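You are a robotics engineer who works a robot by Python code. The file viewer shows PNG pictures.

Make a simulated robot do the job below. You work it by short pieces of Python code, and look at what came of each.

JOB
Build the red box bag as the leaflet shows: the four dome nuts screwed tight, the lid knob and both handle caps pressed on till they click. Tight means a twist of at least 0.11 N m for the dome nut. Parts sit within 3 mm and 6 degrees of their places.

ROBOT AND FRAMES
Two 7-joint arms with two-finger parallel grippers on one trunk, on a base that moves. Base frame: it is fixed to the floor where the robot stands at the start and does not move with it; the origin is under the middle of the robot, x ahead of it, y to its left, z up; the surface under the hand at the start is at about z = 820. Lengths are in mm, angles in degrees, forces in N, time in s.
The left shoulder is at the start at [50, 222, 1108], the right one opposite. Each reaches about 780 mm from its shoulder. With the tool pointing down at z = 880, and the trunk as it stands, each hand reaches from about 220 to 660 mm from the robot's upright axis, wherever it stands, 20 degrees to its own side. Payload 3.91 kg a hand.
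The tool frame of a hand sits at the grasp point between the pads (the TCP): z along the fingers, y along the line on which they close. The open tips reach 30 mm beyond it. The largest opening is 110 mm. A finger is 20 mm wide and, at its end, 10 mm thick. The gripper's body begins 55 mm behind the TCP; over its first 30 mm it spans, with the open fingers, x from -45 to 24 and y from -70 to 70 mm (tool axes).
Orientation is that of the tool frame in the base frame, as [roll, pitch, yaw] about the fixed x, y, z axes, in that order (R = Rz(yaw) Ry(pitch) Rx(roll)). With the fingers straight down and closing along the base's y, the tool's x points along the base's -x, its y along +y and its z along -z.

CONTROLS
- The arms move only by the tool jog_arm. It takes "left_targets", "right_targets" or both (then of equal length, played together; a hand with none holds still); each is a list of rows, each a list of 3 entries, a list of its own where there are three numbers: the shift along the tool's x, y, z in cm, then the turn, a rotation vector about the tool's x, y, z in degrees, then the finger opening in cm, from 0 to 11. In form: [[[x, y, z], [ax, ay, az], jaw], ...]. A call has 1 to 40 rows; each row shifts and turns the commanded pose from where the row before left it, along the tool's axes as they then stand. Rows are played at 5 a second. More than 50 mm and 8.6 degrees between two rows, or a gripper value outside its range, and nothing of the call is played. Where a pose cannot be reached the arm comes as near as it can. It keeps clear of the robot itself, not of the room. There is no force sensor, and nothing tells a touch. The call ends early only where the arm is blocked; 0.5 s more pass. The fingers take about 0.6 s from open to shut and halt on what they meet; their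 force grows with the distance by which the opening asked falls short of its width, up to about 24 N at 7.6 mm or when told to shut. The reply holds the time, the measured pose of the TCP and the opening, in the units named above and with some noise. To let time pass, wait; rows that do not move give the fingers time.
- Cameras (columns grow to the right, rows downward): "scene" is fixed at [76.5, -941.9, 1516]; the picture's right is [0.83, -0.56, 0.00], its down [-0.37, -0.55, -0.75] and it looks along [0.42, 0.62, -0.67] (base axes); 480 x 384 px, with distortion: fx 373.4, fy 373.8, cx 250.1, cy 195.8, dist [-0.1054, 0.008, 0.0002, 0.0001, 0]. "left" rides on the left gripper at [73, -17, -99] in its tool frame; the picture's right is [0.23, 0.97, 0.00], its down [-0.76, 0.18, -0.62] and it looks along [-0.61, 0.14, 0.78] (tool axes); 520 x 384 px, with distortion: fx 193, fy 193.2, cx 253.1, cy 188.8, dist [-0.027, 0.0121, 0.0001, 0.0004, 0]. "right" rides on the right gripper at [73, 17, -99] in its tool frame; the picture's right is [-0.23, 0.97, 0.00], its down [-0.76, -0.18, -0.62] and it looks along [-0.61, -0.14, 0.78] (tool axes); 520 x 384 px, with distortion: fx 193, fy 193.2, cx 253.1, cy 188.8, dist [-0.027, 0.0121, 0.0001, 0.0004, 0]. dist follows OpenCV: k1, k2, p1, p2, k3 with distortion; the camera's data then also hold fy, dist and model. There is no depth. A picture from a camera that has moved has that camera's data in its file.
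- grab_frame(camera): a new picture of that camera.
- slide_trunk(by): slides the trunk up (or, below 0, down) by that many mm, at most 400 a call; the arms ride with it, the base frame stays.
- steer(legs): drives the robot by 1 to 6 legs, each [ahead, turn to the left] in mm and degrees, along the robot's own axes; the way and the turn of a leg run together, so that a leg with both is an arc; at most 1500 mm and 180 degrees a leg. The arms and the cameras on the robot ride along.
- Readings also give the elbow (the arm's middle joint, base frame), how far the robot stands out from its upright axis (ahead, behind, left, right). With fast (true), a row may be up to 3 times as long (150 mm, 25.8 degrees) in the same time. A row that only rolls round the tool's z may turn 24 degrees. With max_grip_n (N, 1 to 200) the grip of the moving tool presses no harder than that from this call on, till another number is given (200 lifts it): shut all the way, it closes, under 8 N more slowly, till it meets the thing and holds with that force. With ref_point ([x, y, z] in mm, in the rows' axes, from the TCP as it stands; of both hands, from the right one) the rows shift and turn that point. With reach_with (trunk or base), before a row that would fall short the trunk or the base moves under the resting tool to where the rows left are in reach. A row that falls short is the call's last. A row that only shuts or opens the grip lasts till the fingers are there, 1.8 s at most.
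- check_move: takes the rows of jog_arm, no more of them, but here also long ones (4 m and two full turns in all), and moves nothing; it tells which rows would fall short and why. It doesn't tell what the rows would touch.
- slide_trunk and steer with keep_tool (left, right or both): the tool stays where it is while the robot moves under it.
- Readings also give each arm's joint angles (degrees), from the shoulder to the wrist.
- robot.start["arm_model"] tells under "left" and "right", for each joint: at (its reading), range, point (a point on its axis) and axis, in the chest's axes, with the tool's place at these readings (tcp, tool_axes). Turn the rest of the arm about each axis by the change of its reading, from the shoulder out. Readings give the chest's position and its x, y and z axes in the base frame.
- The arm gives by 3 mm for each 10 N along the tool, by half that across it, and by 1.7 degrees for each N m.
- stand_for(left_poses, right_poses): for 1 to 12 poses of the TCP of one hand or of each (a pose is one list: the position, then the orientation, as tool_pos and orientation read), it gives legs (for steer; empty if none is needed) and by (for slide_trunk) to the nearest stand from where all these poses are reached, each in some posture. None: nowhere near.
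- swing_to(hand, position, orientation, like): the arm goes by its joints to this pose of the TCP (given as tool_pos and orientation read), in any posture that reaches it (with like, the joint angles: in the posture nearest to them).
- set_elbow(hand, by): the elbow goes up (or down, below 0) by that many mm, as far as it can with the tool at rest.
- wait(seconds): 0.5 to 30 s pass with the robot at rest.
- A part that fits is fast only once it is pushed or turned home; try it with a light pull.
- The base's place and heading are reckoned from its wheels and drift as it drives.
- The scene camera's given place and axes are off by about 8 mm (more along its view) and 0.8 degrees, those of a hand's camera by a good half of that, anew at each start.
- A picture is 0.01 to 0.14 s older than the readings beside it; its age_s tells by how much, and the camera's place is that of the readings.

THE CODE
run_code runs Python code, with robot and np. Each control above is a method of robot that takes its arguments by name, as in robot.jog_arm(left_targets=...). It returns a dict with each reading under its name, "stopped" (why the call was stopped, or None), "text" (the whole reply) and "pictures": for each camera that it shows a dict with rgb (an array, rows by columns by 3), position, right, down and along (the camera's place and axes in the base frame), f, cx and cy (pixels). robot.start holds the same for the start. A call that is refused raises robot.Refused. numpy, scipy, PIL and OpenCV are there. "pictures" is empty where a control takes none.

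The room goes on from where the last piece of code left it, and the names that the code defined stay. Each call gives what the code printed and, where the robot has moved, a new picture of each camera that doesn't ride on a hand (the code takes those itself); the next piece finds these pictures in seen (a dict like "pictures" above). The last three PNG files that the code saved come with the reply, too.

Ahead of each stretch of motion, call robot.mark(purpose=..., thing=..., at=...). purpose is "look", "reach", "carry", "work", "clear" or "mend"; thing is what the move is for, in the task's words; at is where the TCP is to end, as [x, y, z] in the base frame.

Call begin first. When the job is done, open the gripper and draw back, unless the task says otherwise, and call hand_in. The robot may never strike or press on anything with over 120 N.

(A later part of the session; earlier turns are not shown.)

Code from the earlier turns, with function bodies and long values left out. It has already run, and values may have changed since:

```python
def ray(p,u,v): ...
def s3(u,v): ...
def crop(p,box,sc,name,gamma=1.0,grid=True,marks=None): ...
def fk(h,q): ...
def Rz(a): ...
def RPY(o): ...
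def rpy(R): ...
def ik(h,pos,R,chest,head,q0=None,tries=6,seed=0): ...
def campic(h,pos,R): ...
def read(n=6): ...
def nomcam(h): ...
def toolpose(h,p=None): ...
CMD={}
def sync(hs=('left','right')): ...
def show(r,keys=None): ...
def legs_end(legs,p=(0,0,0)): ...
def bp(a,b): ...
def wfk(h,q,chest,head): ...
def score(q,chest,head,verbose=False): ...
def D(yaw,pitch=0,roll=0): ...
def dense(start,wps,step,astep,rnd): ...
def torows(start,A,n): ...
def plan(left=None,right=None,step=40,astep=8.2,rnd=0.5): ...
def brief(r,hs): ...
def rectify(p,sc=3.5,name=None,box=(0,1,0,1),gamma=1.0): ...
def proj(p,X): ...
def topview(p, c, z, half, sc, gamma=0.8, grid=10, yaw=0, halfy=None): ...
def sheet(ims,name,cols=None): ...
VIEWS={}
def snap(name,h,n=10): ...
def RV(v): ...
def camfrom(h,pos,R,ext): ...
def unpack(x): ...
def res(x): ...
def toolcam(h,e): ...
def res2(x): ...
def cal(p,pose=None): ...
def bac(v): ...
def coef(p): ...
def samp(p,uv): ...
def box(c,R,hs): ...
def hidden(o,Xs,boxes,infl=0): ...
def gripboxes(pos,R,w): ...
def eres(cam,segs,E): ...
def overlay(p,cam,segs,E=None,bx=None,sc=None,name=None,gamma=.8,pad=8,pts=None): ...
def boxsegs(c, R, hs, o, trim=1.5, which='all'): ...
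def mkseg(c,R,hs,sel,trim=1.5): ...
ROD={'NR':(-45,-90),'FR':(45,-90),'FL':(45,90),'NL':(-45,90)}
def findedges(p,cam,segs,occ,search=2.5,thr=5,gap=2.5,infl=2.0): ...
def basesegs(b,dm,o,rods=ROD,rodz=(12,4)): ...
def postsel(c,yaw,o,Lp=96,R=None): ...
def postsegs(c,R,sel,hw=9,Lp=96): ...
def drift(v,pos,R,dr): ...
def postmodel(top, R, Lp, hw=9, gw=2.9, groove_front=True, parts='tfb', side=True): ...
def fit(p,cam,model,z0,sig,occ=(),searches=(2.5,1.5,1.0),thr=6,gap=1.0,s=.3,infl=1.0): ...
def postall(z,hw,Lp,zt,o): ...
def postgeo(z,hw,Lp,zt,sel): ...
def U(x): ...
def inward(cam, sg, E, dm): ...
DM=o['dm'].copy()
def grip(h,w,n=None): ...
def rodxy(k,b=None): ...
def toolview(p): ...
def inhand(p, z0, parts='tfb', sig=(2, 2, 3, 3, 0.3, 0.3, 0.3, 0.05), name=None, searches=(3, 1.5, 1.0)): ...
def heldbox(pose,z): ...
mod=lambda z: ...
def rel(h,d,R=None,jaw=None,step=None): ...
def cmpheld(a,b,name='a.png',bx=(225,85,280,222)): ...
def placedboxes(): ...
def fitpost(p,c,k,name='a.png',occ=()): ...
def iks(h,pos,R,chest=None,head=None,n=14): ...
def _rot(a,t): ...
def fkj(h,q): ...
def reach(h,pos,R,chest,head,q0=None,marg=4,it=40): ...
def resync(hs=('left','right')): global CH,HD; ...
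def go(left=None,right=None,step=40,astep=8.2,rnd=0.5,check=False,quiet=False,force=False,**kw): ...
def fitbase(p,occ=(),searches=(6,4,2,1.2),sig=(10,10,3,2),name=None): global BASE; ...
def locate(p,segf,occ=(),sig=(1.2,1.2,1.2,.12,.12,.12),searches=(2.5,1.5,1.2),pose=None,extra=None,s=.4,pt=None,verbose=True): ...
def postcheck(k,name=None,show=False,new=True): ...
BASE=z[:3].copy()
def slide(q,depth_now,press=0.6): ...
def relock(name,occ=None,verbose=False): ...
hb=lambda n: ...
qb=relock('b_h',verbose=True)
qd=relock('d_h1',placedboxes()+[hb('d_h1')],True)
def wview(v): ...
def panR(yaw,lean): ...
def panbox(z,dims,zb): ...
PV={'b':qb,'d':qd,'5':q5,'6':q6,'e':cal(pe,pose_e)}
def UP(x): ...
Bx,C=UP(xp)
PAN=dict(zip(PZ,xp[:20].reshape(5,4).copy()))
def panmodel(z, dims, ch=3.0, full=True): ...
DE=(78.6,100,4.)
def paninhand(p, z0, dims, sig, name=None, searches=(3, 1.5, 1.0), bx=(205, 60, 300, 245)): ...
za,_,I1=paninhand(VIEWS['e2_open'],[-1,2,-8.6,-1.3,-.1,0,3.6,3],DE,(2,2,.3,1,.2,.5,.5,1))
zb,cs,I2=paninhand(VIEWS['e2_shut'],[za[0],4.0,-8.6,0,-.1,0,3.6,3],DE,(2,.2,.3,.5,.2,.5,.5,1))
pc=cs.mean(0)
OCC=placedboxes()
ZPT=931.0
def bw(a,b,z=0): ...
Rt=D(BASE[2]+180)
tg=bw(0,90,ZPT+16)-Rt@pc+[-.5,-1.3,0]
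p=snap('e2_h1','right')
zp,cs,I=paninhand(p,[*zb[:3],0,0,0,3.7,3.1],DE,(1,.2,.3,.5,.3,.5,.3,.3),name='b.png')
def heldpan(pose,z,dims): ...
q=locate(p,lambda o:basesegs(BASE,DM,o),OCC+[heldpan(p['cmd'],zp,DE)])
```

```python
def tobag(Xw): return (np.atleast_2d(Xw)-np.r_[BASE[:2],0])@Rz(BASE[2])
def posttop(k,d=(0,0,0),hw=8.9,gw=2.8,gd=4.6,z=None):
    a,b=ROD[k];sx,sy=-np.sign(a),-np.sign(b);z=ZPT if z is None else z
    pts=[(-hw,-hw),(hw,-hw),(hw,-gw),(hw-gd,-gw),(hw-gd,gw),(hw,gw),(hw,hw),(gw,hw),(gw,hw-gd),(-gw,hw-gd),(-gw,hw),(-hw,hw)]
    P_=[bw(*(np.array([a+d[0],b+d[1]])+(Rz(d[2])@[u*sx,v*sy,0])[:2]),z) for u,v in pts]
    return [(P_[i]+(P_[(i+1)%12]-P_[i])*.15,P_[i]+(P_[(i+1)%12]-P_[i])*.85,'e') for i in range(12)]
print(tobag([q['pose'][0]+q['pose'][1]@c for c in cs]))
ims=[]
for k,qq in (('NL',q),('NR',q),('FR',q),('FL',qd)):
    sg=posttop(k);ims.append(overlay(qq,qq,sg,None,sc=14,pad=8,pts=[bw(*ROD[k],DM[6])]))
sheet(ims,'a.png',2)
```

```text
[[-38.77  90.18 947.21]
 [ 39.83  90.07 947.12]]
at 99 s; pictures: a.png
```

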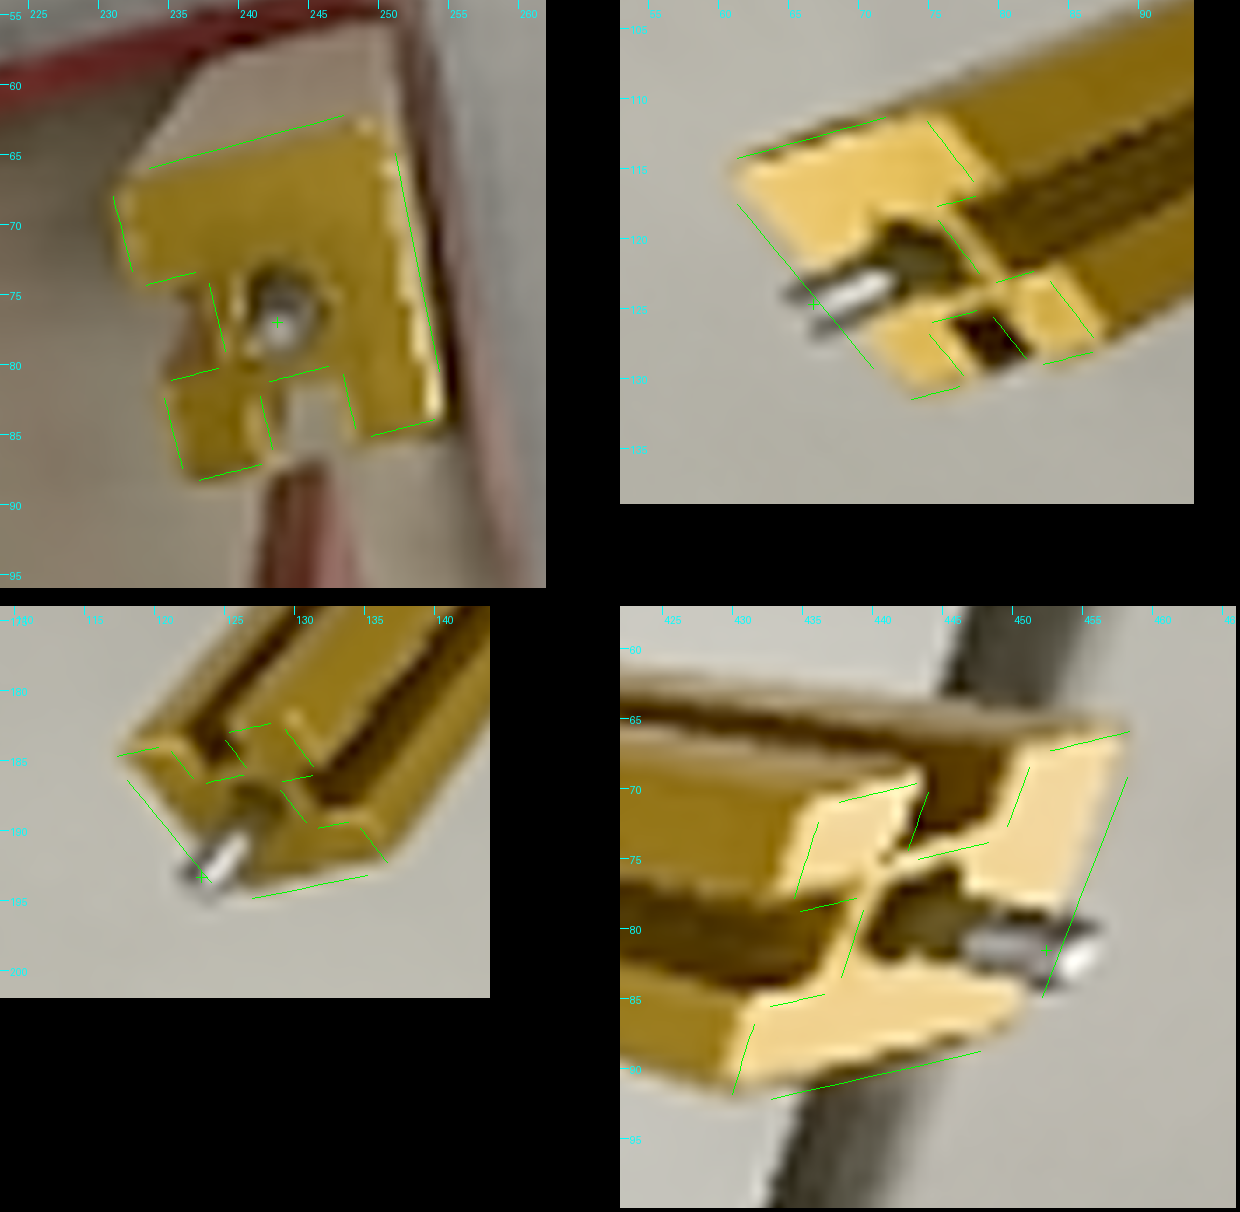

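```python
ZPT=930.5
def pancheck(name,tgt,dims,show=False,new=True,segf=None):
    p=snap(name,'right') if new else VIEWS[name];q=locate(p,segf or (lambda o:basesegs(BASE,DM,o)),OCC+[heldpan(p['cmd'],zp,dims)],pt=cs.mean(0))
    cb=tobag([q['pose'][0]+q['pose'][1]@c for c in cs]);e=np.r_[tgt,ZPT]-cb.mean(0)
    ax=np.degrees((Rz(BASE[2]).T@q['pose'][1]@RV(zp[3:6])@[0,0,1])[:2])
    print('corners',cb.round(2).tolist(),'to go (bag axes)',e,'tilt',ax)
    if show: overlay(p,q,q['sg'],q['E'],bx=(0,0,520,250),name='a.png')
    return Rz(BASE[2])@e,q
def cmppan(names,dims,name='b.png',bx=(205,50,300,245)):
    m=panmodel(np.r_[zp[0],zp[1]-zp[6]/2,zp[2:6]],(dims[0],dims[1],zp[6]),zp[7])
    sheet([overlay(VIEWS[n],toolview(VIEWS[n]),m,None,bx=bx,sc=5.5) for n in names],name)
go(right=[rel('right',[-.3,0,-14.3],step=5)],rnd=0)
e,q=pancheck('e2_h2',(0,90),DE)
if abs(e[1])<.6 and abs(e[0])<1:
    go(right=[rel('right',[.4*e[0],.4*e[1],e[2]-7],step=2)],rnd=0)
    e,q=pancheck('e2_h3',(0,90),DE);cmppan(['e2_h2','e2_h3'],DE)
```

```text
right at [ 512.01  106.61 1023.7 ] rpy [179.88   0.03 174.52] err [ 0.72  1.22 -0.37] aerr [0.12, -0.04, -0.28] w 7.9 q [93.2, -11.8, -99.1, 61.2, -82.5, 82.8, -77.7]
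t 99.9 chest [160.2, -191.8, 1233.1] stopped: None
loc right pose-cmd [ 0.56  1.11 -0.59] [ 0.28 -0.01 -0.07] n 240 med 0.07 bias 0.07 sd [0.19 0.23 0.38]
corners [[-39.51, 90.6, 932.11], [39.09, 90.47, 932.04]] to go (bag axes) [ 0.21 -0.53 -1.58] tilt [-0.05  0.04]
right at [ 512.45  105.61 1016.15] rpy [179.86  -0.   174.49] err [1.09 0.45 0.65] aerr [0.14, -0.01, -0.31] w 7.9 q [92.4, -11.9, -99.6, 61.0, -83.0, 82.2, -77.8]
t 101.2 chest [160.2, -191.9, 1233.1] stopped: None
loc right pose-cmd [0.82 1.35 0.22] [ 0.23  0.   -0.08] n 241 med 0.07 bias 0.06 sd [0.18 0.21 0.37]
corners [[-39.2, 90.57, 924.35], [39.4, 90.44, 924.27]] to go (bag axes) [-0.1  -0.51  6.19] tilt [-0.06 -0.02]
at 101 s; pictures: scene, b.png
```

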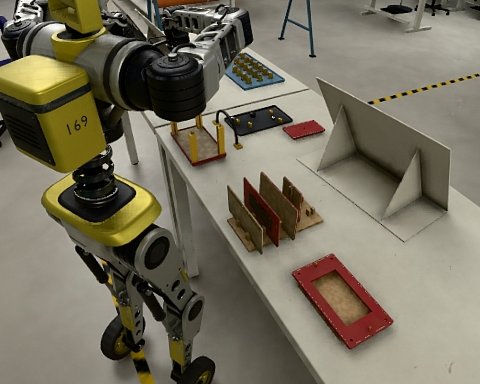

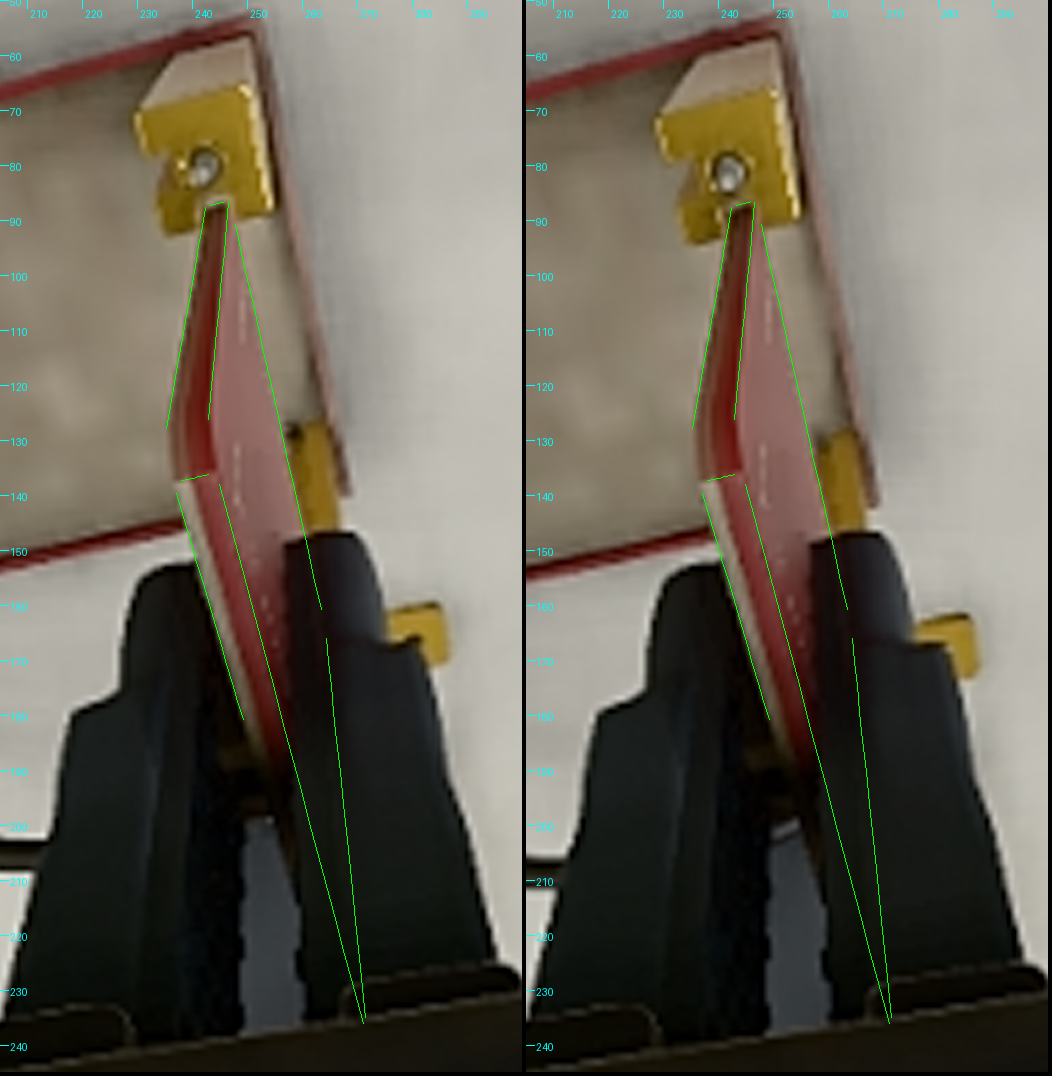

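```python
d=100-e[2]+.6
go(right=[rel('right',[-.2,-.4,-d+10],step=15),rel('right',[-.2,-.4,-d],step=5)],rnd=.4)
e,q=pancheck('e2_h4',(0,90),DE,True);cmppan(['e2_h3','e2_h4'],DE)
l=snap('e2_L','left');crop(l,(170,60,350,240),6,'c.png',.8)
```

```text
right at [512.31 105.95 921.3 ] rpy [179.81  -0.04 174.53] err [1.16 1.19 0.21] aerr [0.19, 0.02, -0.27] w 7.9 q [82.1, -14.5, -105.9, 54.8, -88.3, 74.1, -79.9]
t 103.3 chest [160.2, -191.8, 1233.1] stopped: None
loc right pose-cmd [ 0.9   1.71 -0.  ] [ 0.15  0.38 -0.09] n 282 med 0.1 bias -0.2 sd [0.06 0.08 0.36]
corners [[-39.9, 90.35, 829.96], [38.7, 90.19, 829.37]] to go (bag axes) [  0.6   -0.27 100.84] tilt [-0.42 -0.13]
at 103 s; pictures: scene, a.png, b.png, c.png
```

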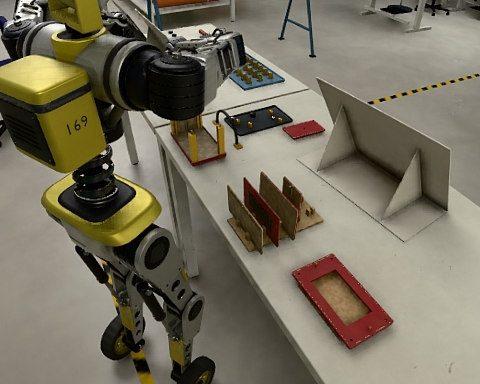

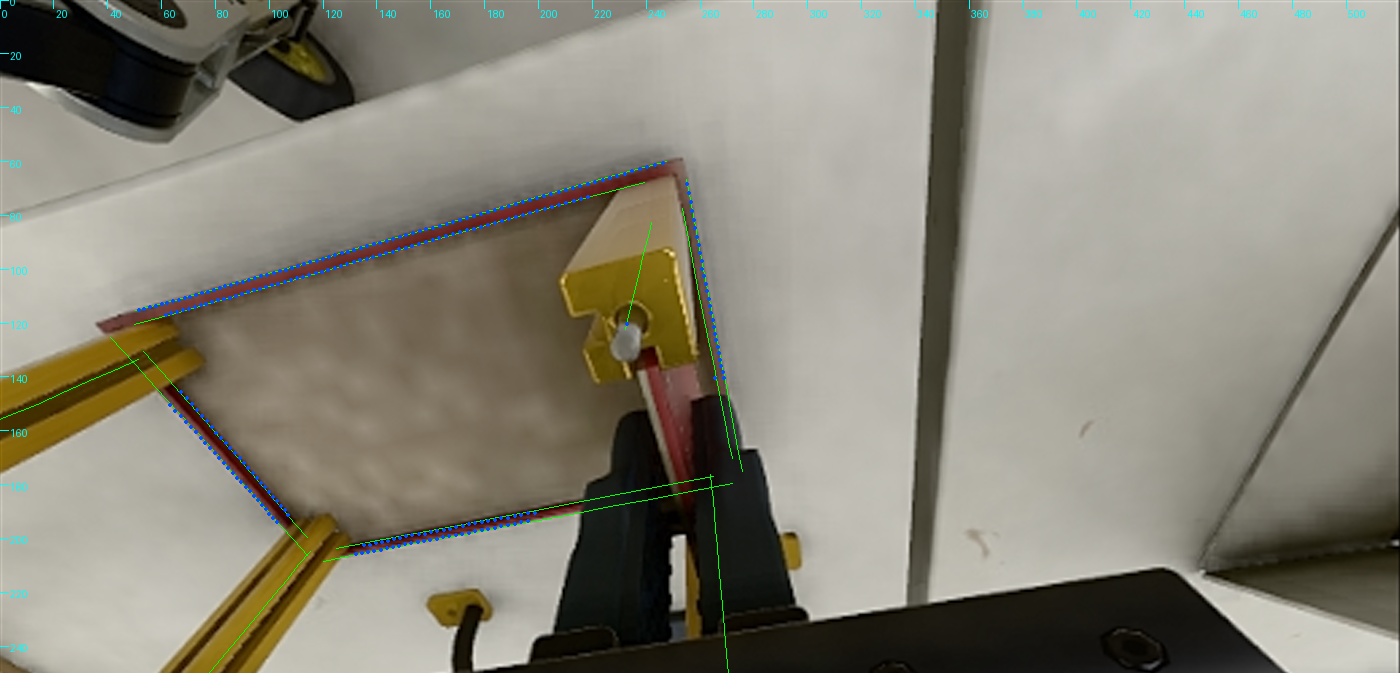

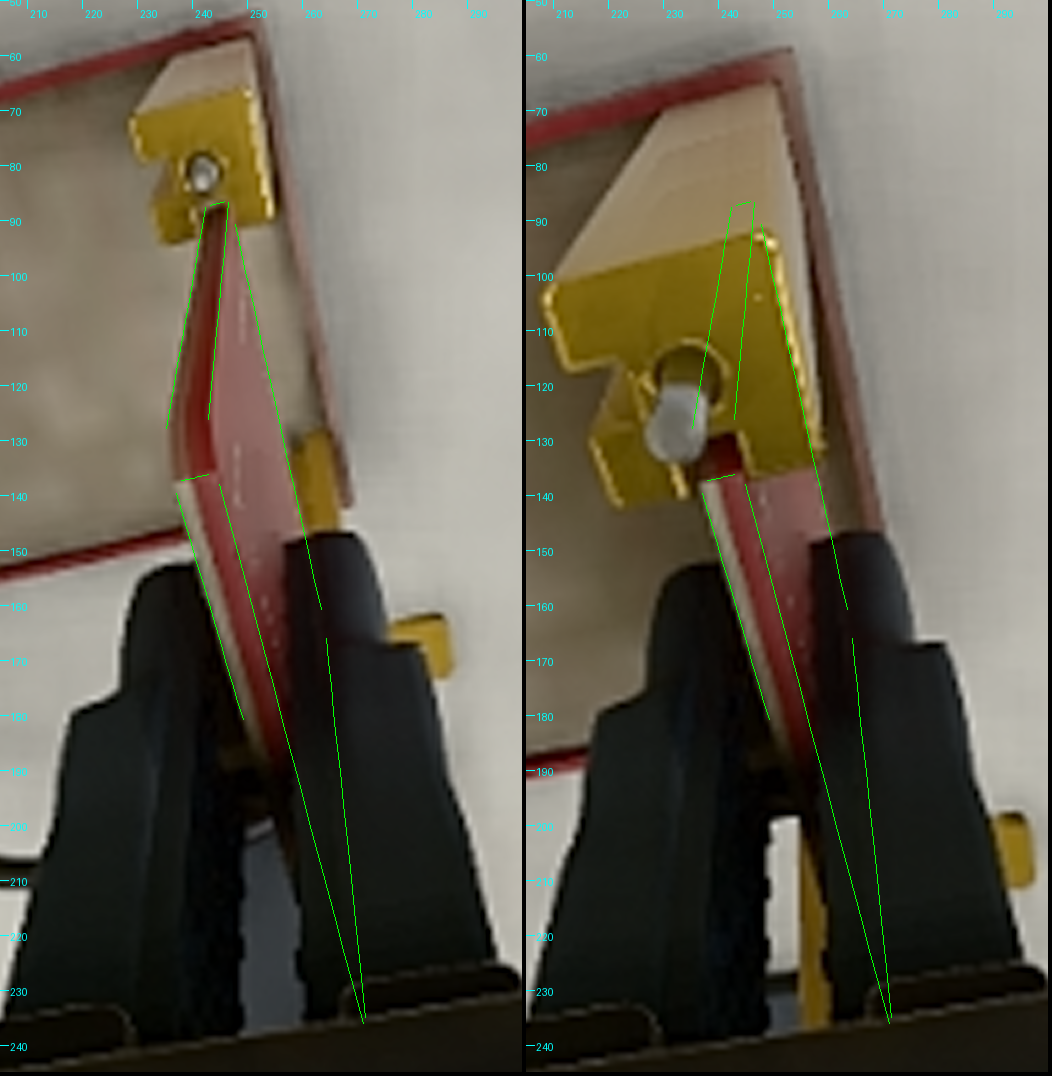

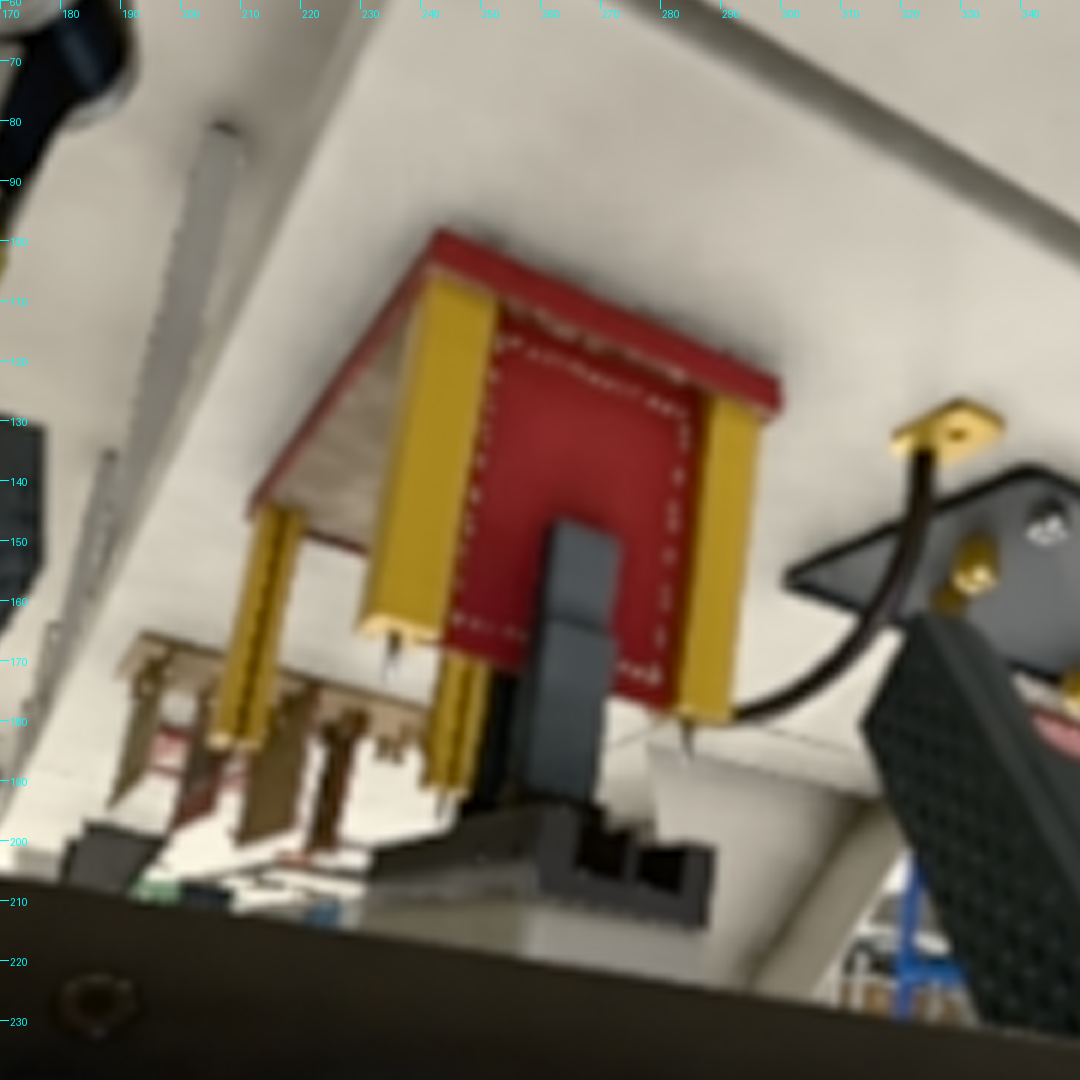

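```python
robot.mark(purpose='clear',thing='end panel',at=[511,105,990])
grip('right',22)
robot.mark(purpose='reach',thing='end panel',at=[553.3,-405,915])
go(right=[rel('right',[0,0,66]),([535,-180,1010],D(130)),([553.3,-405.3,975],D(84.9))])
p=snap('e1_h','right')
def fitpan(p,k,dims,others,name='a.png',sig=(2,2,1,1,1.0),bx=(100,20,330,250)):
    c=cal(p,((p['cmd'][0]+p['meas'][0]+p['read'][0])/3,p['meas'][1]));b=panbox(PAN[k],dims,824.7)
    sel=[s_ for s_ in boxsegs(*b,c['position'],which='sil') if s_[0]!=0]
    m=lambda z:mkseg(*panbox(z,dims,z[4]),sel,5)
    z,E,st=fit(p,c,m,[*PAN[k],824.7],sig,gripboxes(*p['cmd'],p['w'])+[panbox(PAN[j],DIMS[j],824.7) for j in others],searches=(3,1.5,1),thr=8,s=.6)
    print(k,z,st,'was',PAN[k],'pose used - cmd',(p['cmd'][0]+p['meas'][0]+p['read'][0])/3-p['cmd'][0]);overlay(p,c,m(z),E,name=name,bx=bx);return z
DL=(168.8,100,4.);DV=(173,89,3.);DIMS=dict(E1=DE,E2=DE,F=DL,B=DL,V=DV)
z=fitpan(p,'E1',DE,['F'])
```

```text
right at [512.51 105.93 921.2 ] rpy [179.81  -0.03 174.51] err [1.36 1.16 0.11] aerr [0.2, 0.01, -0.29] w 22.0 q [82.1, -14.5, -105.9, 54.8, -88.3, 74.1, -79.9]
t 103.9 chest [160.2, -191.9, 1233.1] stopped: None
right at [ 554.88 -405.52  974.68] rpy [-179.87   -0.28   85.21] err [ 1.58 -0.22 -0.32] aerr [0.29, 0.11, 0.31] w 22.0 q [98.8, 96.4, -114.0, 133.9, -101.2, 79.6, -21.9]
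t 107.7 chest [161.5, -192.6, 1229.2] stopped: None
E1 [ 554.52 -404.8    -6.03   -0.45  824.46] (192, 0.33) was [ 555.92 -403.75   -5.03   -1.21] pose used - cmd [ 0.59 -0.51 -0.21]
at 108 s; pictures: scene, a.png
```

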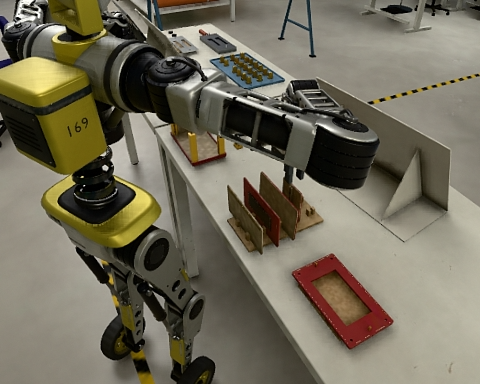

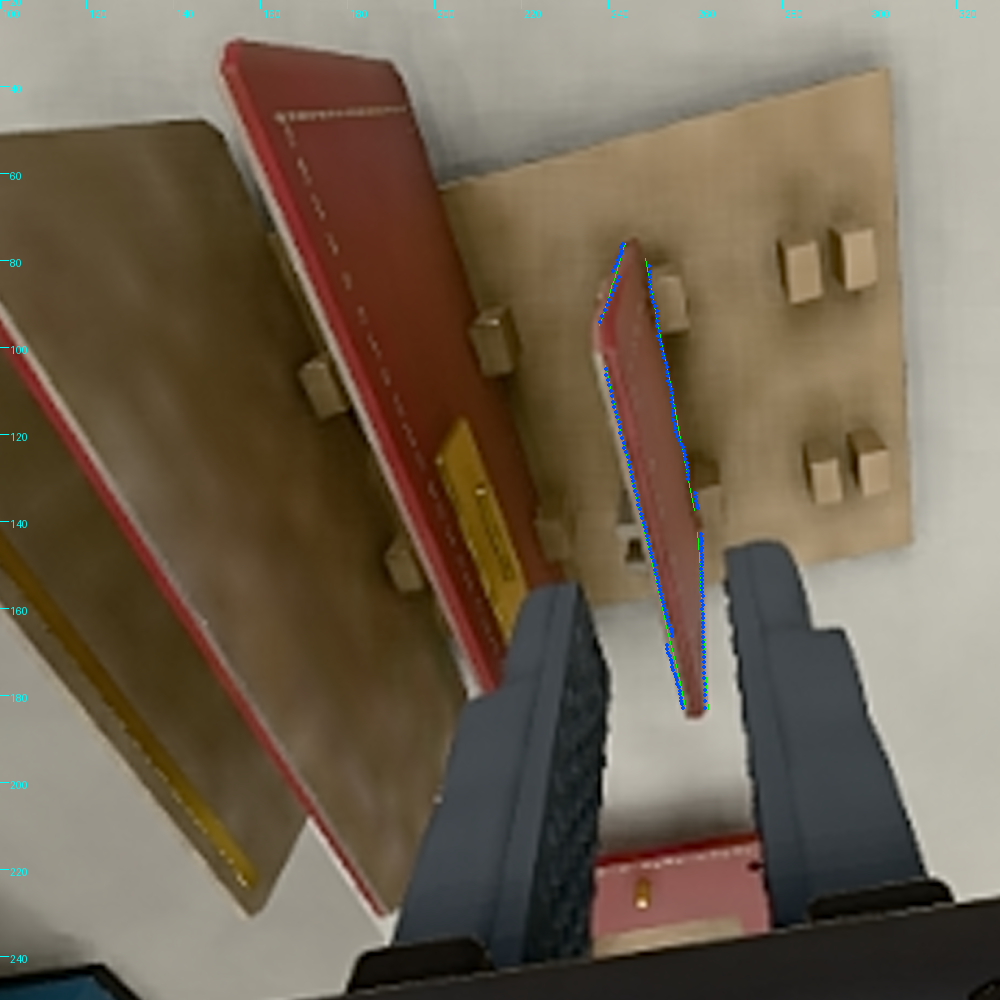

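```python
go(right=[([552.7,-405.5,915],D(84.6),None,20)])
snap('e1_open','right')
grip('right',0,20)
p=snap('e1_shut','right')
zt=(p['cmd'][0][2]+p['meas'][0][2]+p['read'][0][2])/3-924.6
zb,cs,I2=paninhand(p,[0,4.1,zt,0,0,0,3.6,3.05],DE,(2,.2,.7,.5,.25,.5,.1,.1),name='a.png')
```

```text
right at [ 553.33 -404.01  915.51] rpy [-179.95   -0.24   84.74] err [0.63 1.49 0.51] aerr [0.24, 0.03, 0.14] w 22.0 q [90.9, 91.5, -120.1, 129.8, -109.6, 67.8, -18.0]
t 109.2 chest [161.4, -192.6, 1229.2] stopped: None
right at [ 553.55 -404.11  915.38] rpy [179.98  -0.25  84.74] err [0.85 1.39 0.38] aerr [0.24, -0.04, 0.14] w 8.1 q [90.8, 91.5, -120.1, 129.8, -109.7, 67.8, -18.0]
t 110.2 chest [161.4, -192.7, 1229.2] stopped: None
panel in hand [-0.06  3.88 -9.3  -0.08 -0.06  0.3   3.52  3.02] (205, 0.22) bottom corners [[39.13, 2.46, 90.74], [-39.47, 2.05, 90.65]]
at 110 s; pictures: scene, a.png
```

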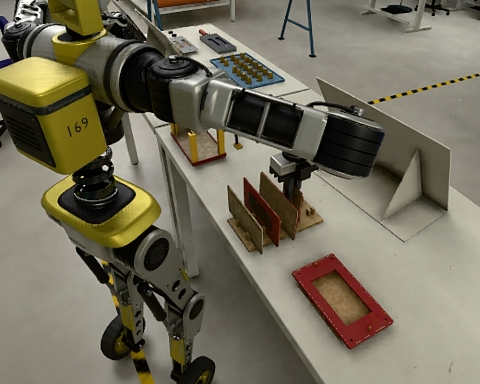

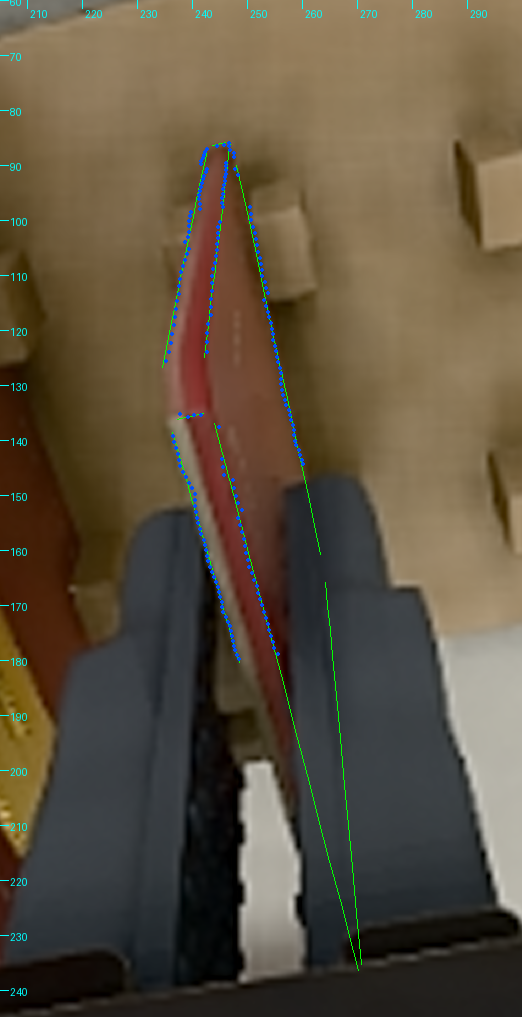

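```python
zp=zb;pc=cs.mean(0)
def bagbox(a,b,hs,z): return box(bw(a,b,z),Rz(BASE[2]),hs)
OCC=placedboxes()+[bagbox(0,88,[40,5,50],880.5)]
Rt=D(BASE[2]);tg=bw(0,-90,ZPT+12)-Rt@pc+[-.5,-1.0,0]
robot.mark(purpose='carry',thing='end panel',at=[tg[0],tg[1],922])
go(right=[rel('right',[0,0,28],step=14),rel('right',[8,15,85]),([555,-290,1050],D(65)),(tg+[6,-25,25],D(BASE[2]+4)),(tg+[0,0,12],Rt,None,15),(tg,Rt,None,10)],step=38)
p=snap('e1_h1','right')
zp,cs,I=paninhand(p,[*zb[:3],0,0,0,3.6,3.05],DE,(1,.2,.3,.5,.3,.5,.1,.1),name='b.png')
e,q=pancheck('e1_h1',(0,-90),DE,True,new=False)
```

```text
right at [ 497.38  -69.05 1033.73] rpy [179.92   0.04  -4.99] err [0.79 0.69 0.53] aerr [-0.08, 0.05, 0.21] w 8.1 q [100.8, 20.6, -103.0, 111.3, -83.7, 78.0, 118.4]
t 114.5 chest [160.0, -193.0, 1231.9] stopped: None
panel in hand [ 0.09  4.05 -9.24  0.03 -0.12 -0.01  3.59  3.03] (201, 0.15) bottom corners [[39.18, 2.2, 90.85], [-39.42, 2.21, 90.68]]
loc right pose-cmd [1.26 0.53 0.03] [-0.02  0.    0.38] n 200 med 0.07 bias 0.13 sd [0.24 0.26 0.38]
corners [[40.16, -90.12, 942.38], [-38.43, -90.65, 942.54]] to go (bag axes) [ -0.86   0.39 -11.96] tilt [-0.12  0.  ]
at 115 s; pictures: scene, b.png, a.png
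```

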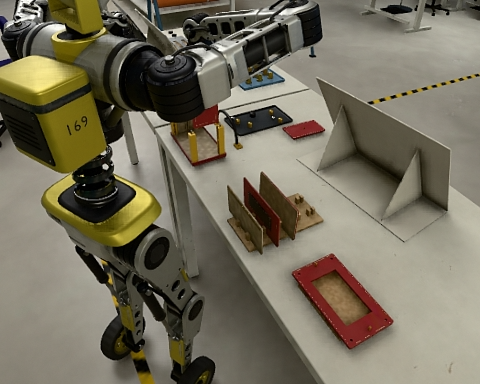

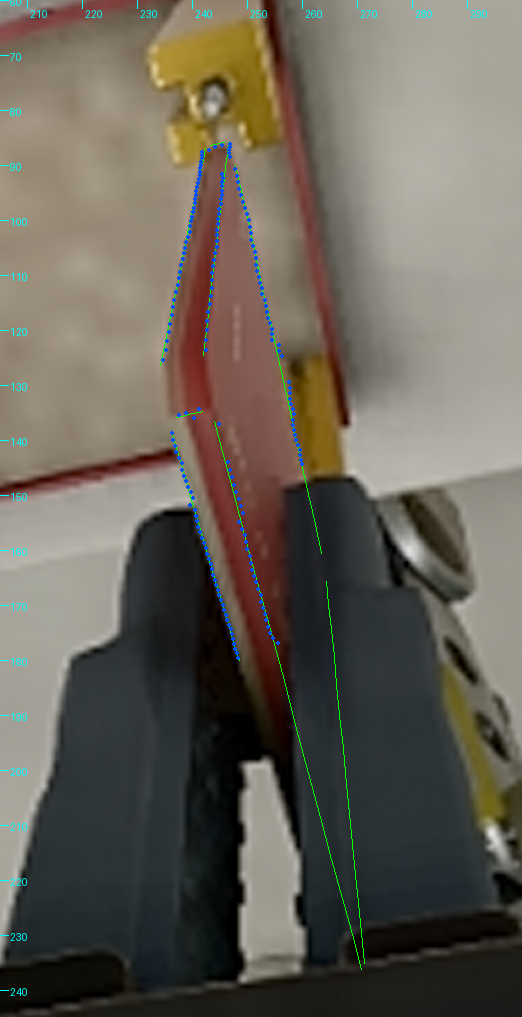

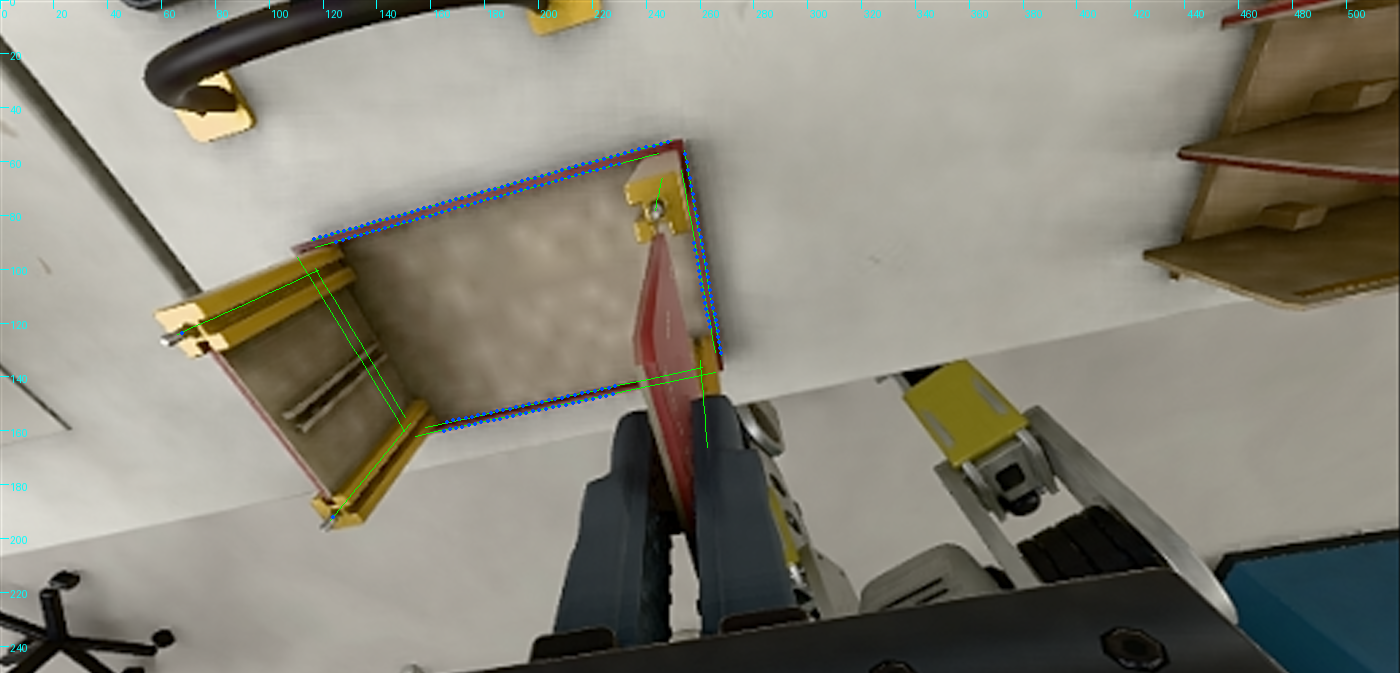

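```python
go(right=[rel('right',[.6*e[0],.7*e[1],e[2]+2],RV([0,0,-.3])@CMD['right'][1],step=5)],rnd=0)
e,q=pancheck('e1_h2',(0,-90),DE)
if abs(e[1])<.6 and abs(e[0])<1:
    go(right=[rel('right',[.4*e[0],.4*e[1],e[2]-7],step=2)],rnd=0)
    e,q=pancheck('e1_h3',(0,-90),DE);cmppan(['e1_h2','e1_h3'],DE)
```

```text
right at [ 498.49  -68.6  1024.05] rpy [179.87  -0.01  -5.59] err [2.39 0.81 0.82] aerr [-0.13, 0.01, -0.08] w 8.1 q [99.8, 20.4, -103.8, 111.2, -85.0, 77.1, 119.2]
t 115.3 chest [160.0, -193.1, 1231.9] stopped: None
loc right pose-cmd [1.84 0.52 0.51] [-0.05 -0.02  0.15] n 204 med 0.09 bias 0.11 sd [0.2  0.25 0.37]
corners [[40.24, -90.2, 932.92], [-38.36, -90.0, 933.05]] to go (bag axes) [-0.94  0.1  -2.49] tilt [-0.1  -0.01]
right at [ 496.94  -68.52 1012.21] rpy [179.96   0.02  -5.52] err [ 1.21  0.82 -1.54] aerr [-0.04, 0.02, -0.02] w 8.1 q [98.7, 20.1, -104.7, 111.1, -86.4, 76.3, 119.5]
t 116.8 chest [160.0, -193.0, 1231.9] stopped: None
loc right pose-cmd [ 1.51  0.59 -0.62] [-0.   -0.01  0.19] n 210 med 0.09 bias 0.09 sd [0.18 0.22 0.36]
corners [[39.5, -90.03, 922.29], [-39.1, -89.88, 922.44]] to go (bag axes) [-0.2  -0.05  8.13] tilt [-0.11  0.03]
at 117 s; pictures: scene, b.png
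```

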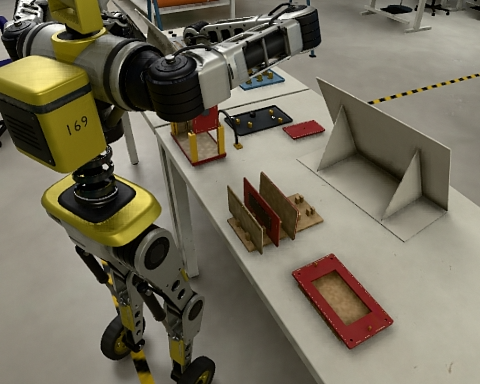

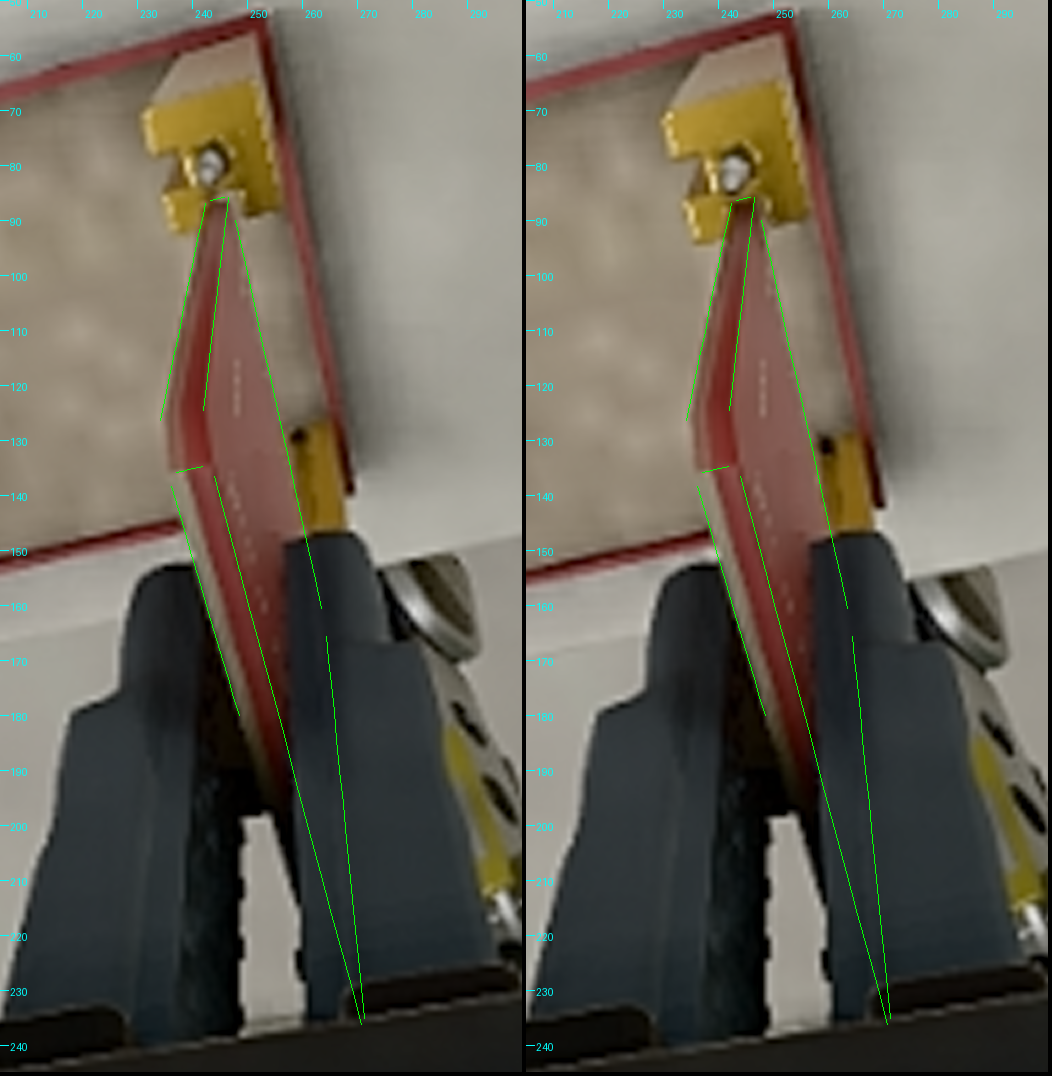

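```python
d=100-e[2]+.6
go(right=[rel('right',[-.2,0,-d+10],step=15),rel('right',[-.2,0,-d],step=5)],rnd=.4)
e,q=pancheck('e1_h4',(0,-90),DE,True)
T3=dict(front=[(511,-400,915),(515,-370,1000),(520,-280,1050)],back=[(466,-396,915),(470,-366,1000),(480,-280,1050)],div=[(422,-392,905),(426,-362,990),(440,-280,1040)],frontplace=[(550,14,922),(550,14,1045)],backplace=[(460,23,922),(460,23,1045)],frame=[(450,-675,860),(535,-683,860),(450,-675,960)],frameplace=[(462,22,965),(548,15,965),(548,15,1010)])
for legs in ([[-30,-15]],[[-45,-10]],[[-45,-15]],[[-60,-10]],[[-60,-5]],[[-75,-5]],[[-80,0]],[[-90,0]],[[-30,-20]]):
    bx,by,hd=legs_end(legs,(160,-193,24.5))
    bad={k:round(max(reach('right',p_,D(90),np.array([bx,by,1231.]),hd)[0] for p_ in ps)) for k,ps in T3.items()}
    print(legs,np.round([bx,by,hd]),{k:v for k,v in bad.items() if v>1})
```

```text
right at [496.77 -68.45 920.77] rpy [179.85   0.09  -5.48] err [ 1.25  0.89 -0.51] aerr [-0.14, 0.11, 0.02] w 8.1 q [89.3, 17.3, -113.1, 106.5, -97.6, 68.0, 120.8]
t 118.8 chest [160.1, -193.0, 1231.5] stopped: None
loc right pose-cmd [ 1.8   0.18 -1.94] [ 0.1  -0.1   0.18] n 243 med 0.07 bias -0.18 sd [0.06 0.08 0.48]
corners [[39.75, -90.26, 828.55], [-38.85, -90.1, 828.6]] to go (bag axes) [ -0.45   0.18 101.93] tilt [-0.03  0.14]
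[[-30, -15]] [ 131. -202.   10.] {'div': 13}
[[-45, -10]] [ 118. -208.   14.] {'div': 16}
[[-45, -15]] [ 117. -206.   10.] {'div': 2, 'frontplace': 5, 'frameplace': 2}
[[-60, -10]] [ 104. -213.   14.] {'div': 5}
[[-60, -5]] [ 104. -215.   20.] {'div': 19}
[[-75, -5]] [  90. -221.   20.] {'div': 9}
[[-80, 0]] [  87. -226.   24.] {'div': 19}
[[-90, 0]] [  78. -230.   24.] {'div': 12}
[[-30, -20]] [ 131. -200.    4.] {'frontplace': 37, 'backplace': 26, 'frameplace': 30}
at 119 s; pictures: scene, a.png
```

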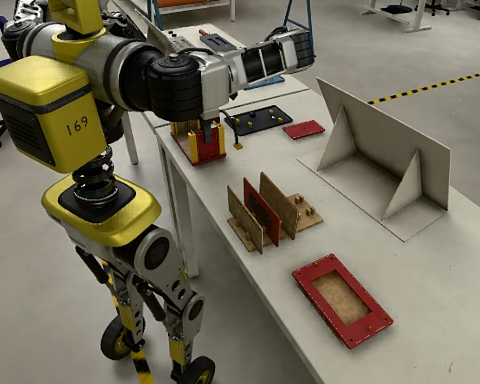

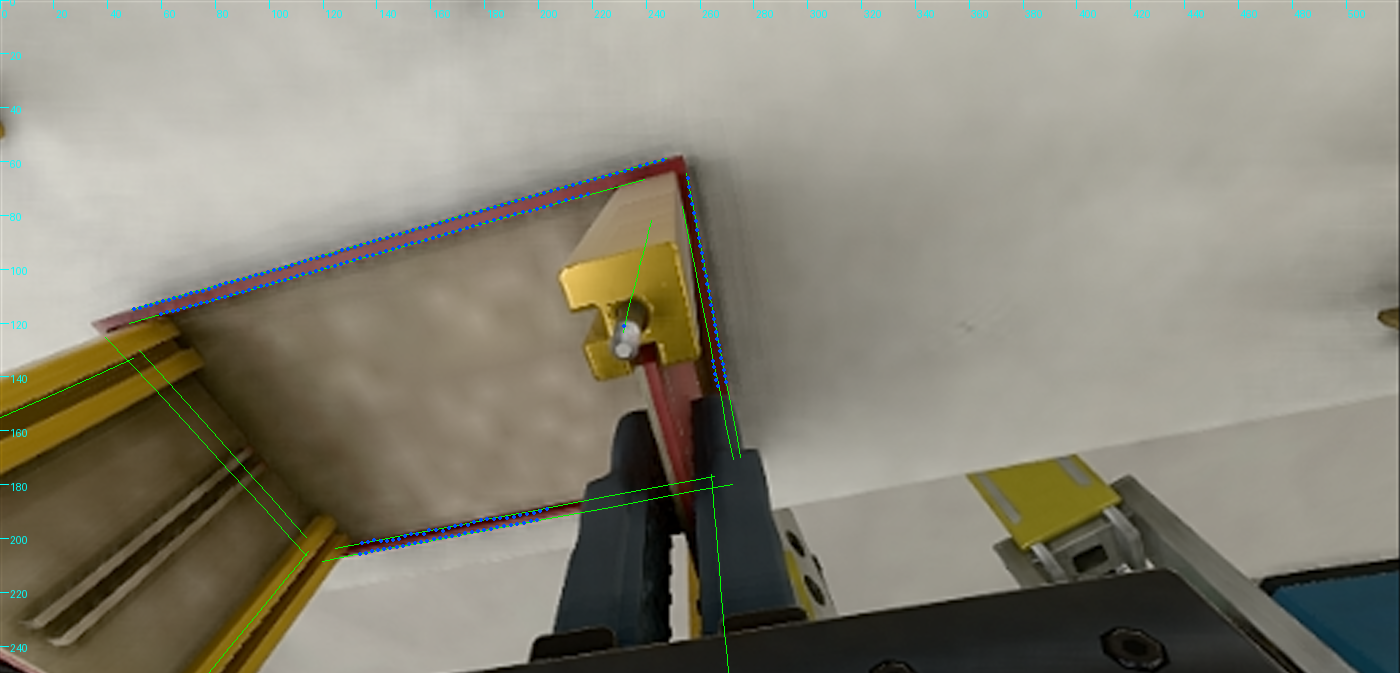

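```python
robot.mark(purpose='clear',thing='end panel',at=[496,-69,990])
grip('right',24)
robot.mark(purpose='reach',thing='front panel',at=[511,-388,915])
ENDS=lambda:[bagbox(0,88,[40,5,50],880.5),bagbox(0,-88,[40,5,50],880.5)]
go(right=[rel('right',[0,0,66]),([505,-230,1000],D(45)),([512,-389,970],D(84.8))])
p=snap('f_h','right')
z=fitpan(p,'F',DL,[],bx=(120,0,350,250))
```

```text
right at [496.79 -68.43 920.77] rpy [179.86   0.08  -5.48] err [ 1.27  0.91 -0.51] aerr [-0.13, 0.1, 0.02] w 24.0 q [89.3, 17.3, -113.1, 106.5, -97.6, 68.0, 120.8]
t 119.4 chest [160.0, -193.1, 1231.5] stopped: None
right at [ 514.56 -390.75  969.7 ] rpy [179.86  -0.12  85.  ] err [ 2.56 -1.75 -0.3 ] aerr [0.11, -0.15, 0.2] w 24.0 q [103.2, 97.7, -122.3, 142.6, -106.6, 79.7, -13.5]
t 122.8 chest [160.5, -193.2, 1230.9] stopped: None
F [ 510.39 -400.8    -5.24    2.08  824.63] (283, 0.16) was [ 511.09 -400.04   -5.21    1.12] pose used - cmd [ 0.82 -1.02  0.  ]
at 123 s; pictures: scene, a.png
```

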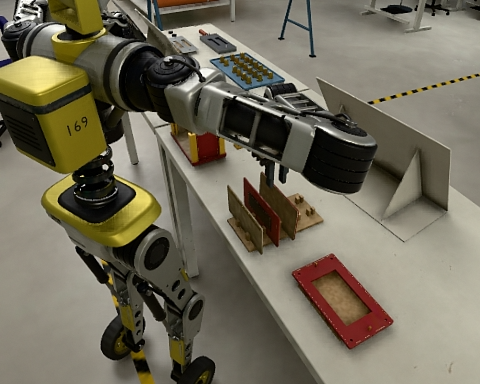

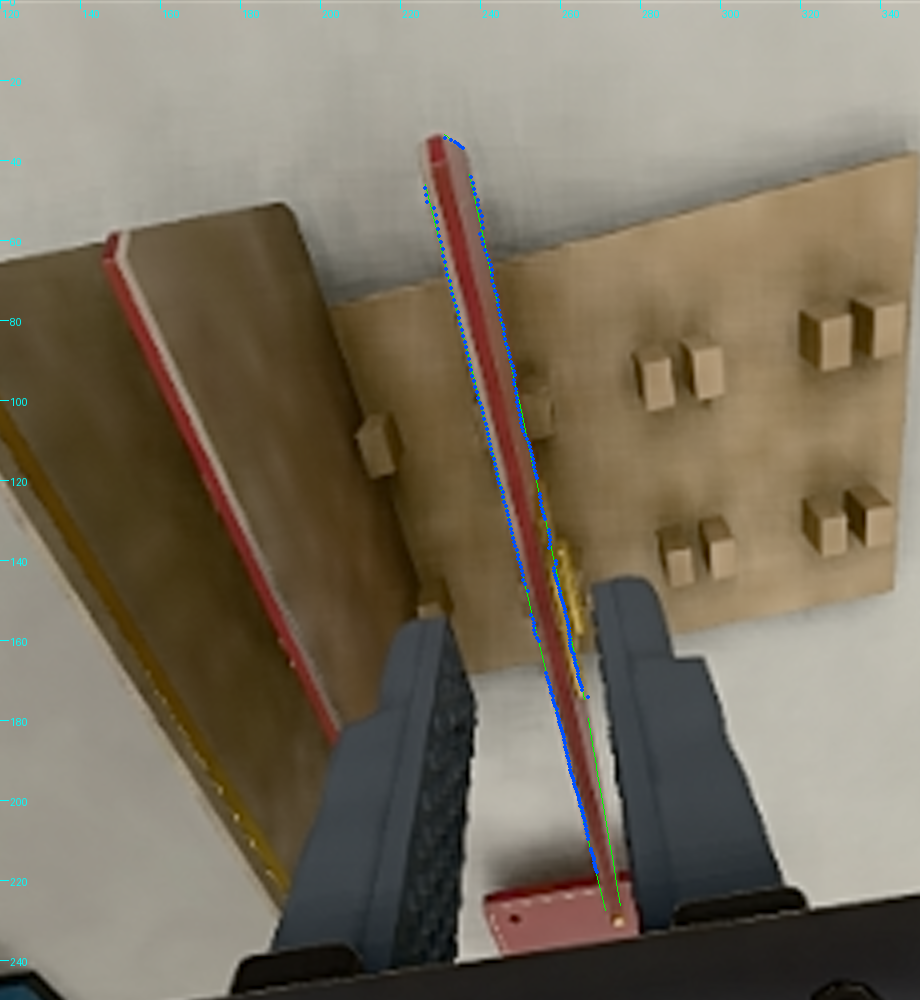

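```python
def onpanel(cam,u,v,k,off):
    c,R,hs=panbox(PAN[k],DIMS[k],824.7);o,r=ray(cam,u,v);t=((c+R[:,0]*off-o)@R[:,0])/(r@R[:,0]);return (o+r*t-c)@R-[0,0,hs[2]]
ce=dict(PV['e']);ce.update(C['e'])
for uv in [(159,139),(168,128.5),(187,165),(181,178),(171,144.5)]: print('clasp',onpanel(ce,*uv,'F',3))
for uv in [(99,84),(126,76)]: print('pocket',onpanel(qb,*uv,'B',-3))
for uv in [(135,227),(100,184)]: print('zip',onpanel(ce,*uv,'V',2))
crop(VIEWS['f_h'],(235,110,285,190),12,'a.png',.7)
```

```text
clasp [  3.    20.66 -17.7 ]
clasp [  3.    20.96 -42.64]
clasp [  3.   -23.24 -44.11]
clasp [  3.   -23.61 -18.64]
clasp [  3.     7.95 -32.86]
pocket [ -3.    58.86 -21.17]
pocket [ -3.    57.32 -63.03]
zip [  2.   -78.74  -4.84]
zip [  2.   -11.88  -8.35]
at 123 s; pictures: a.png
```

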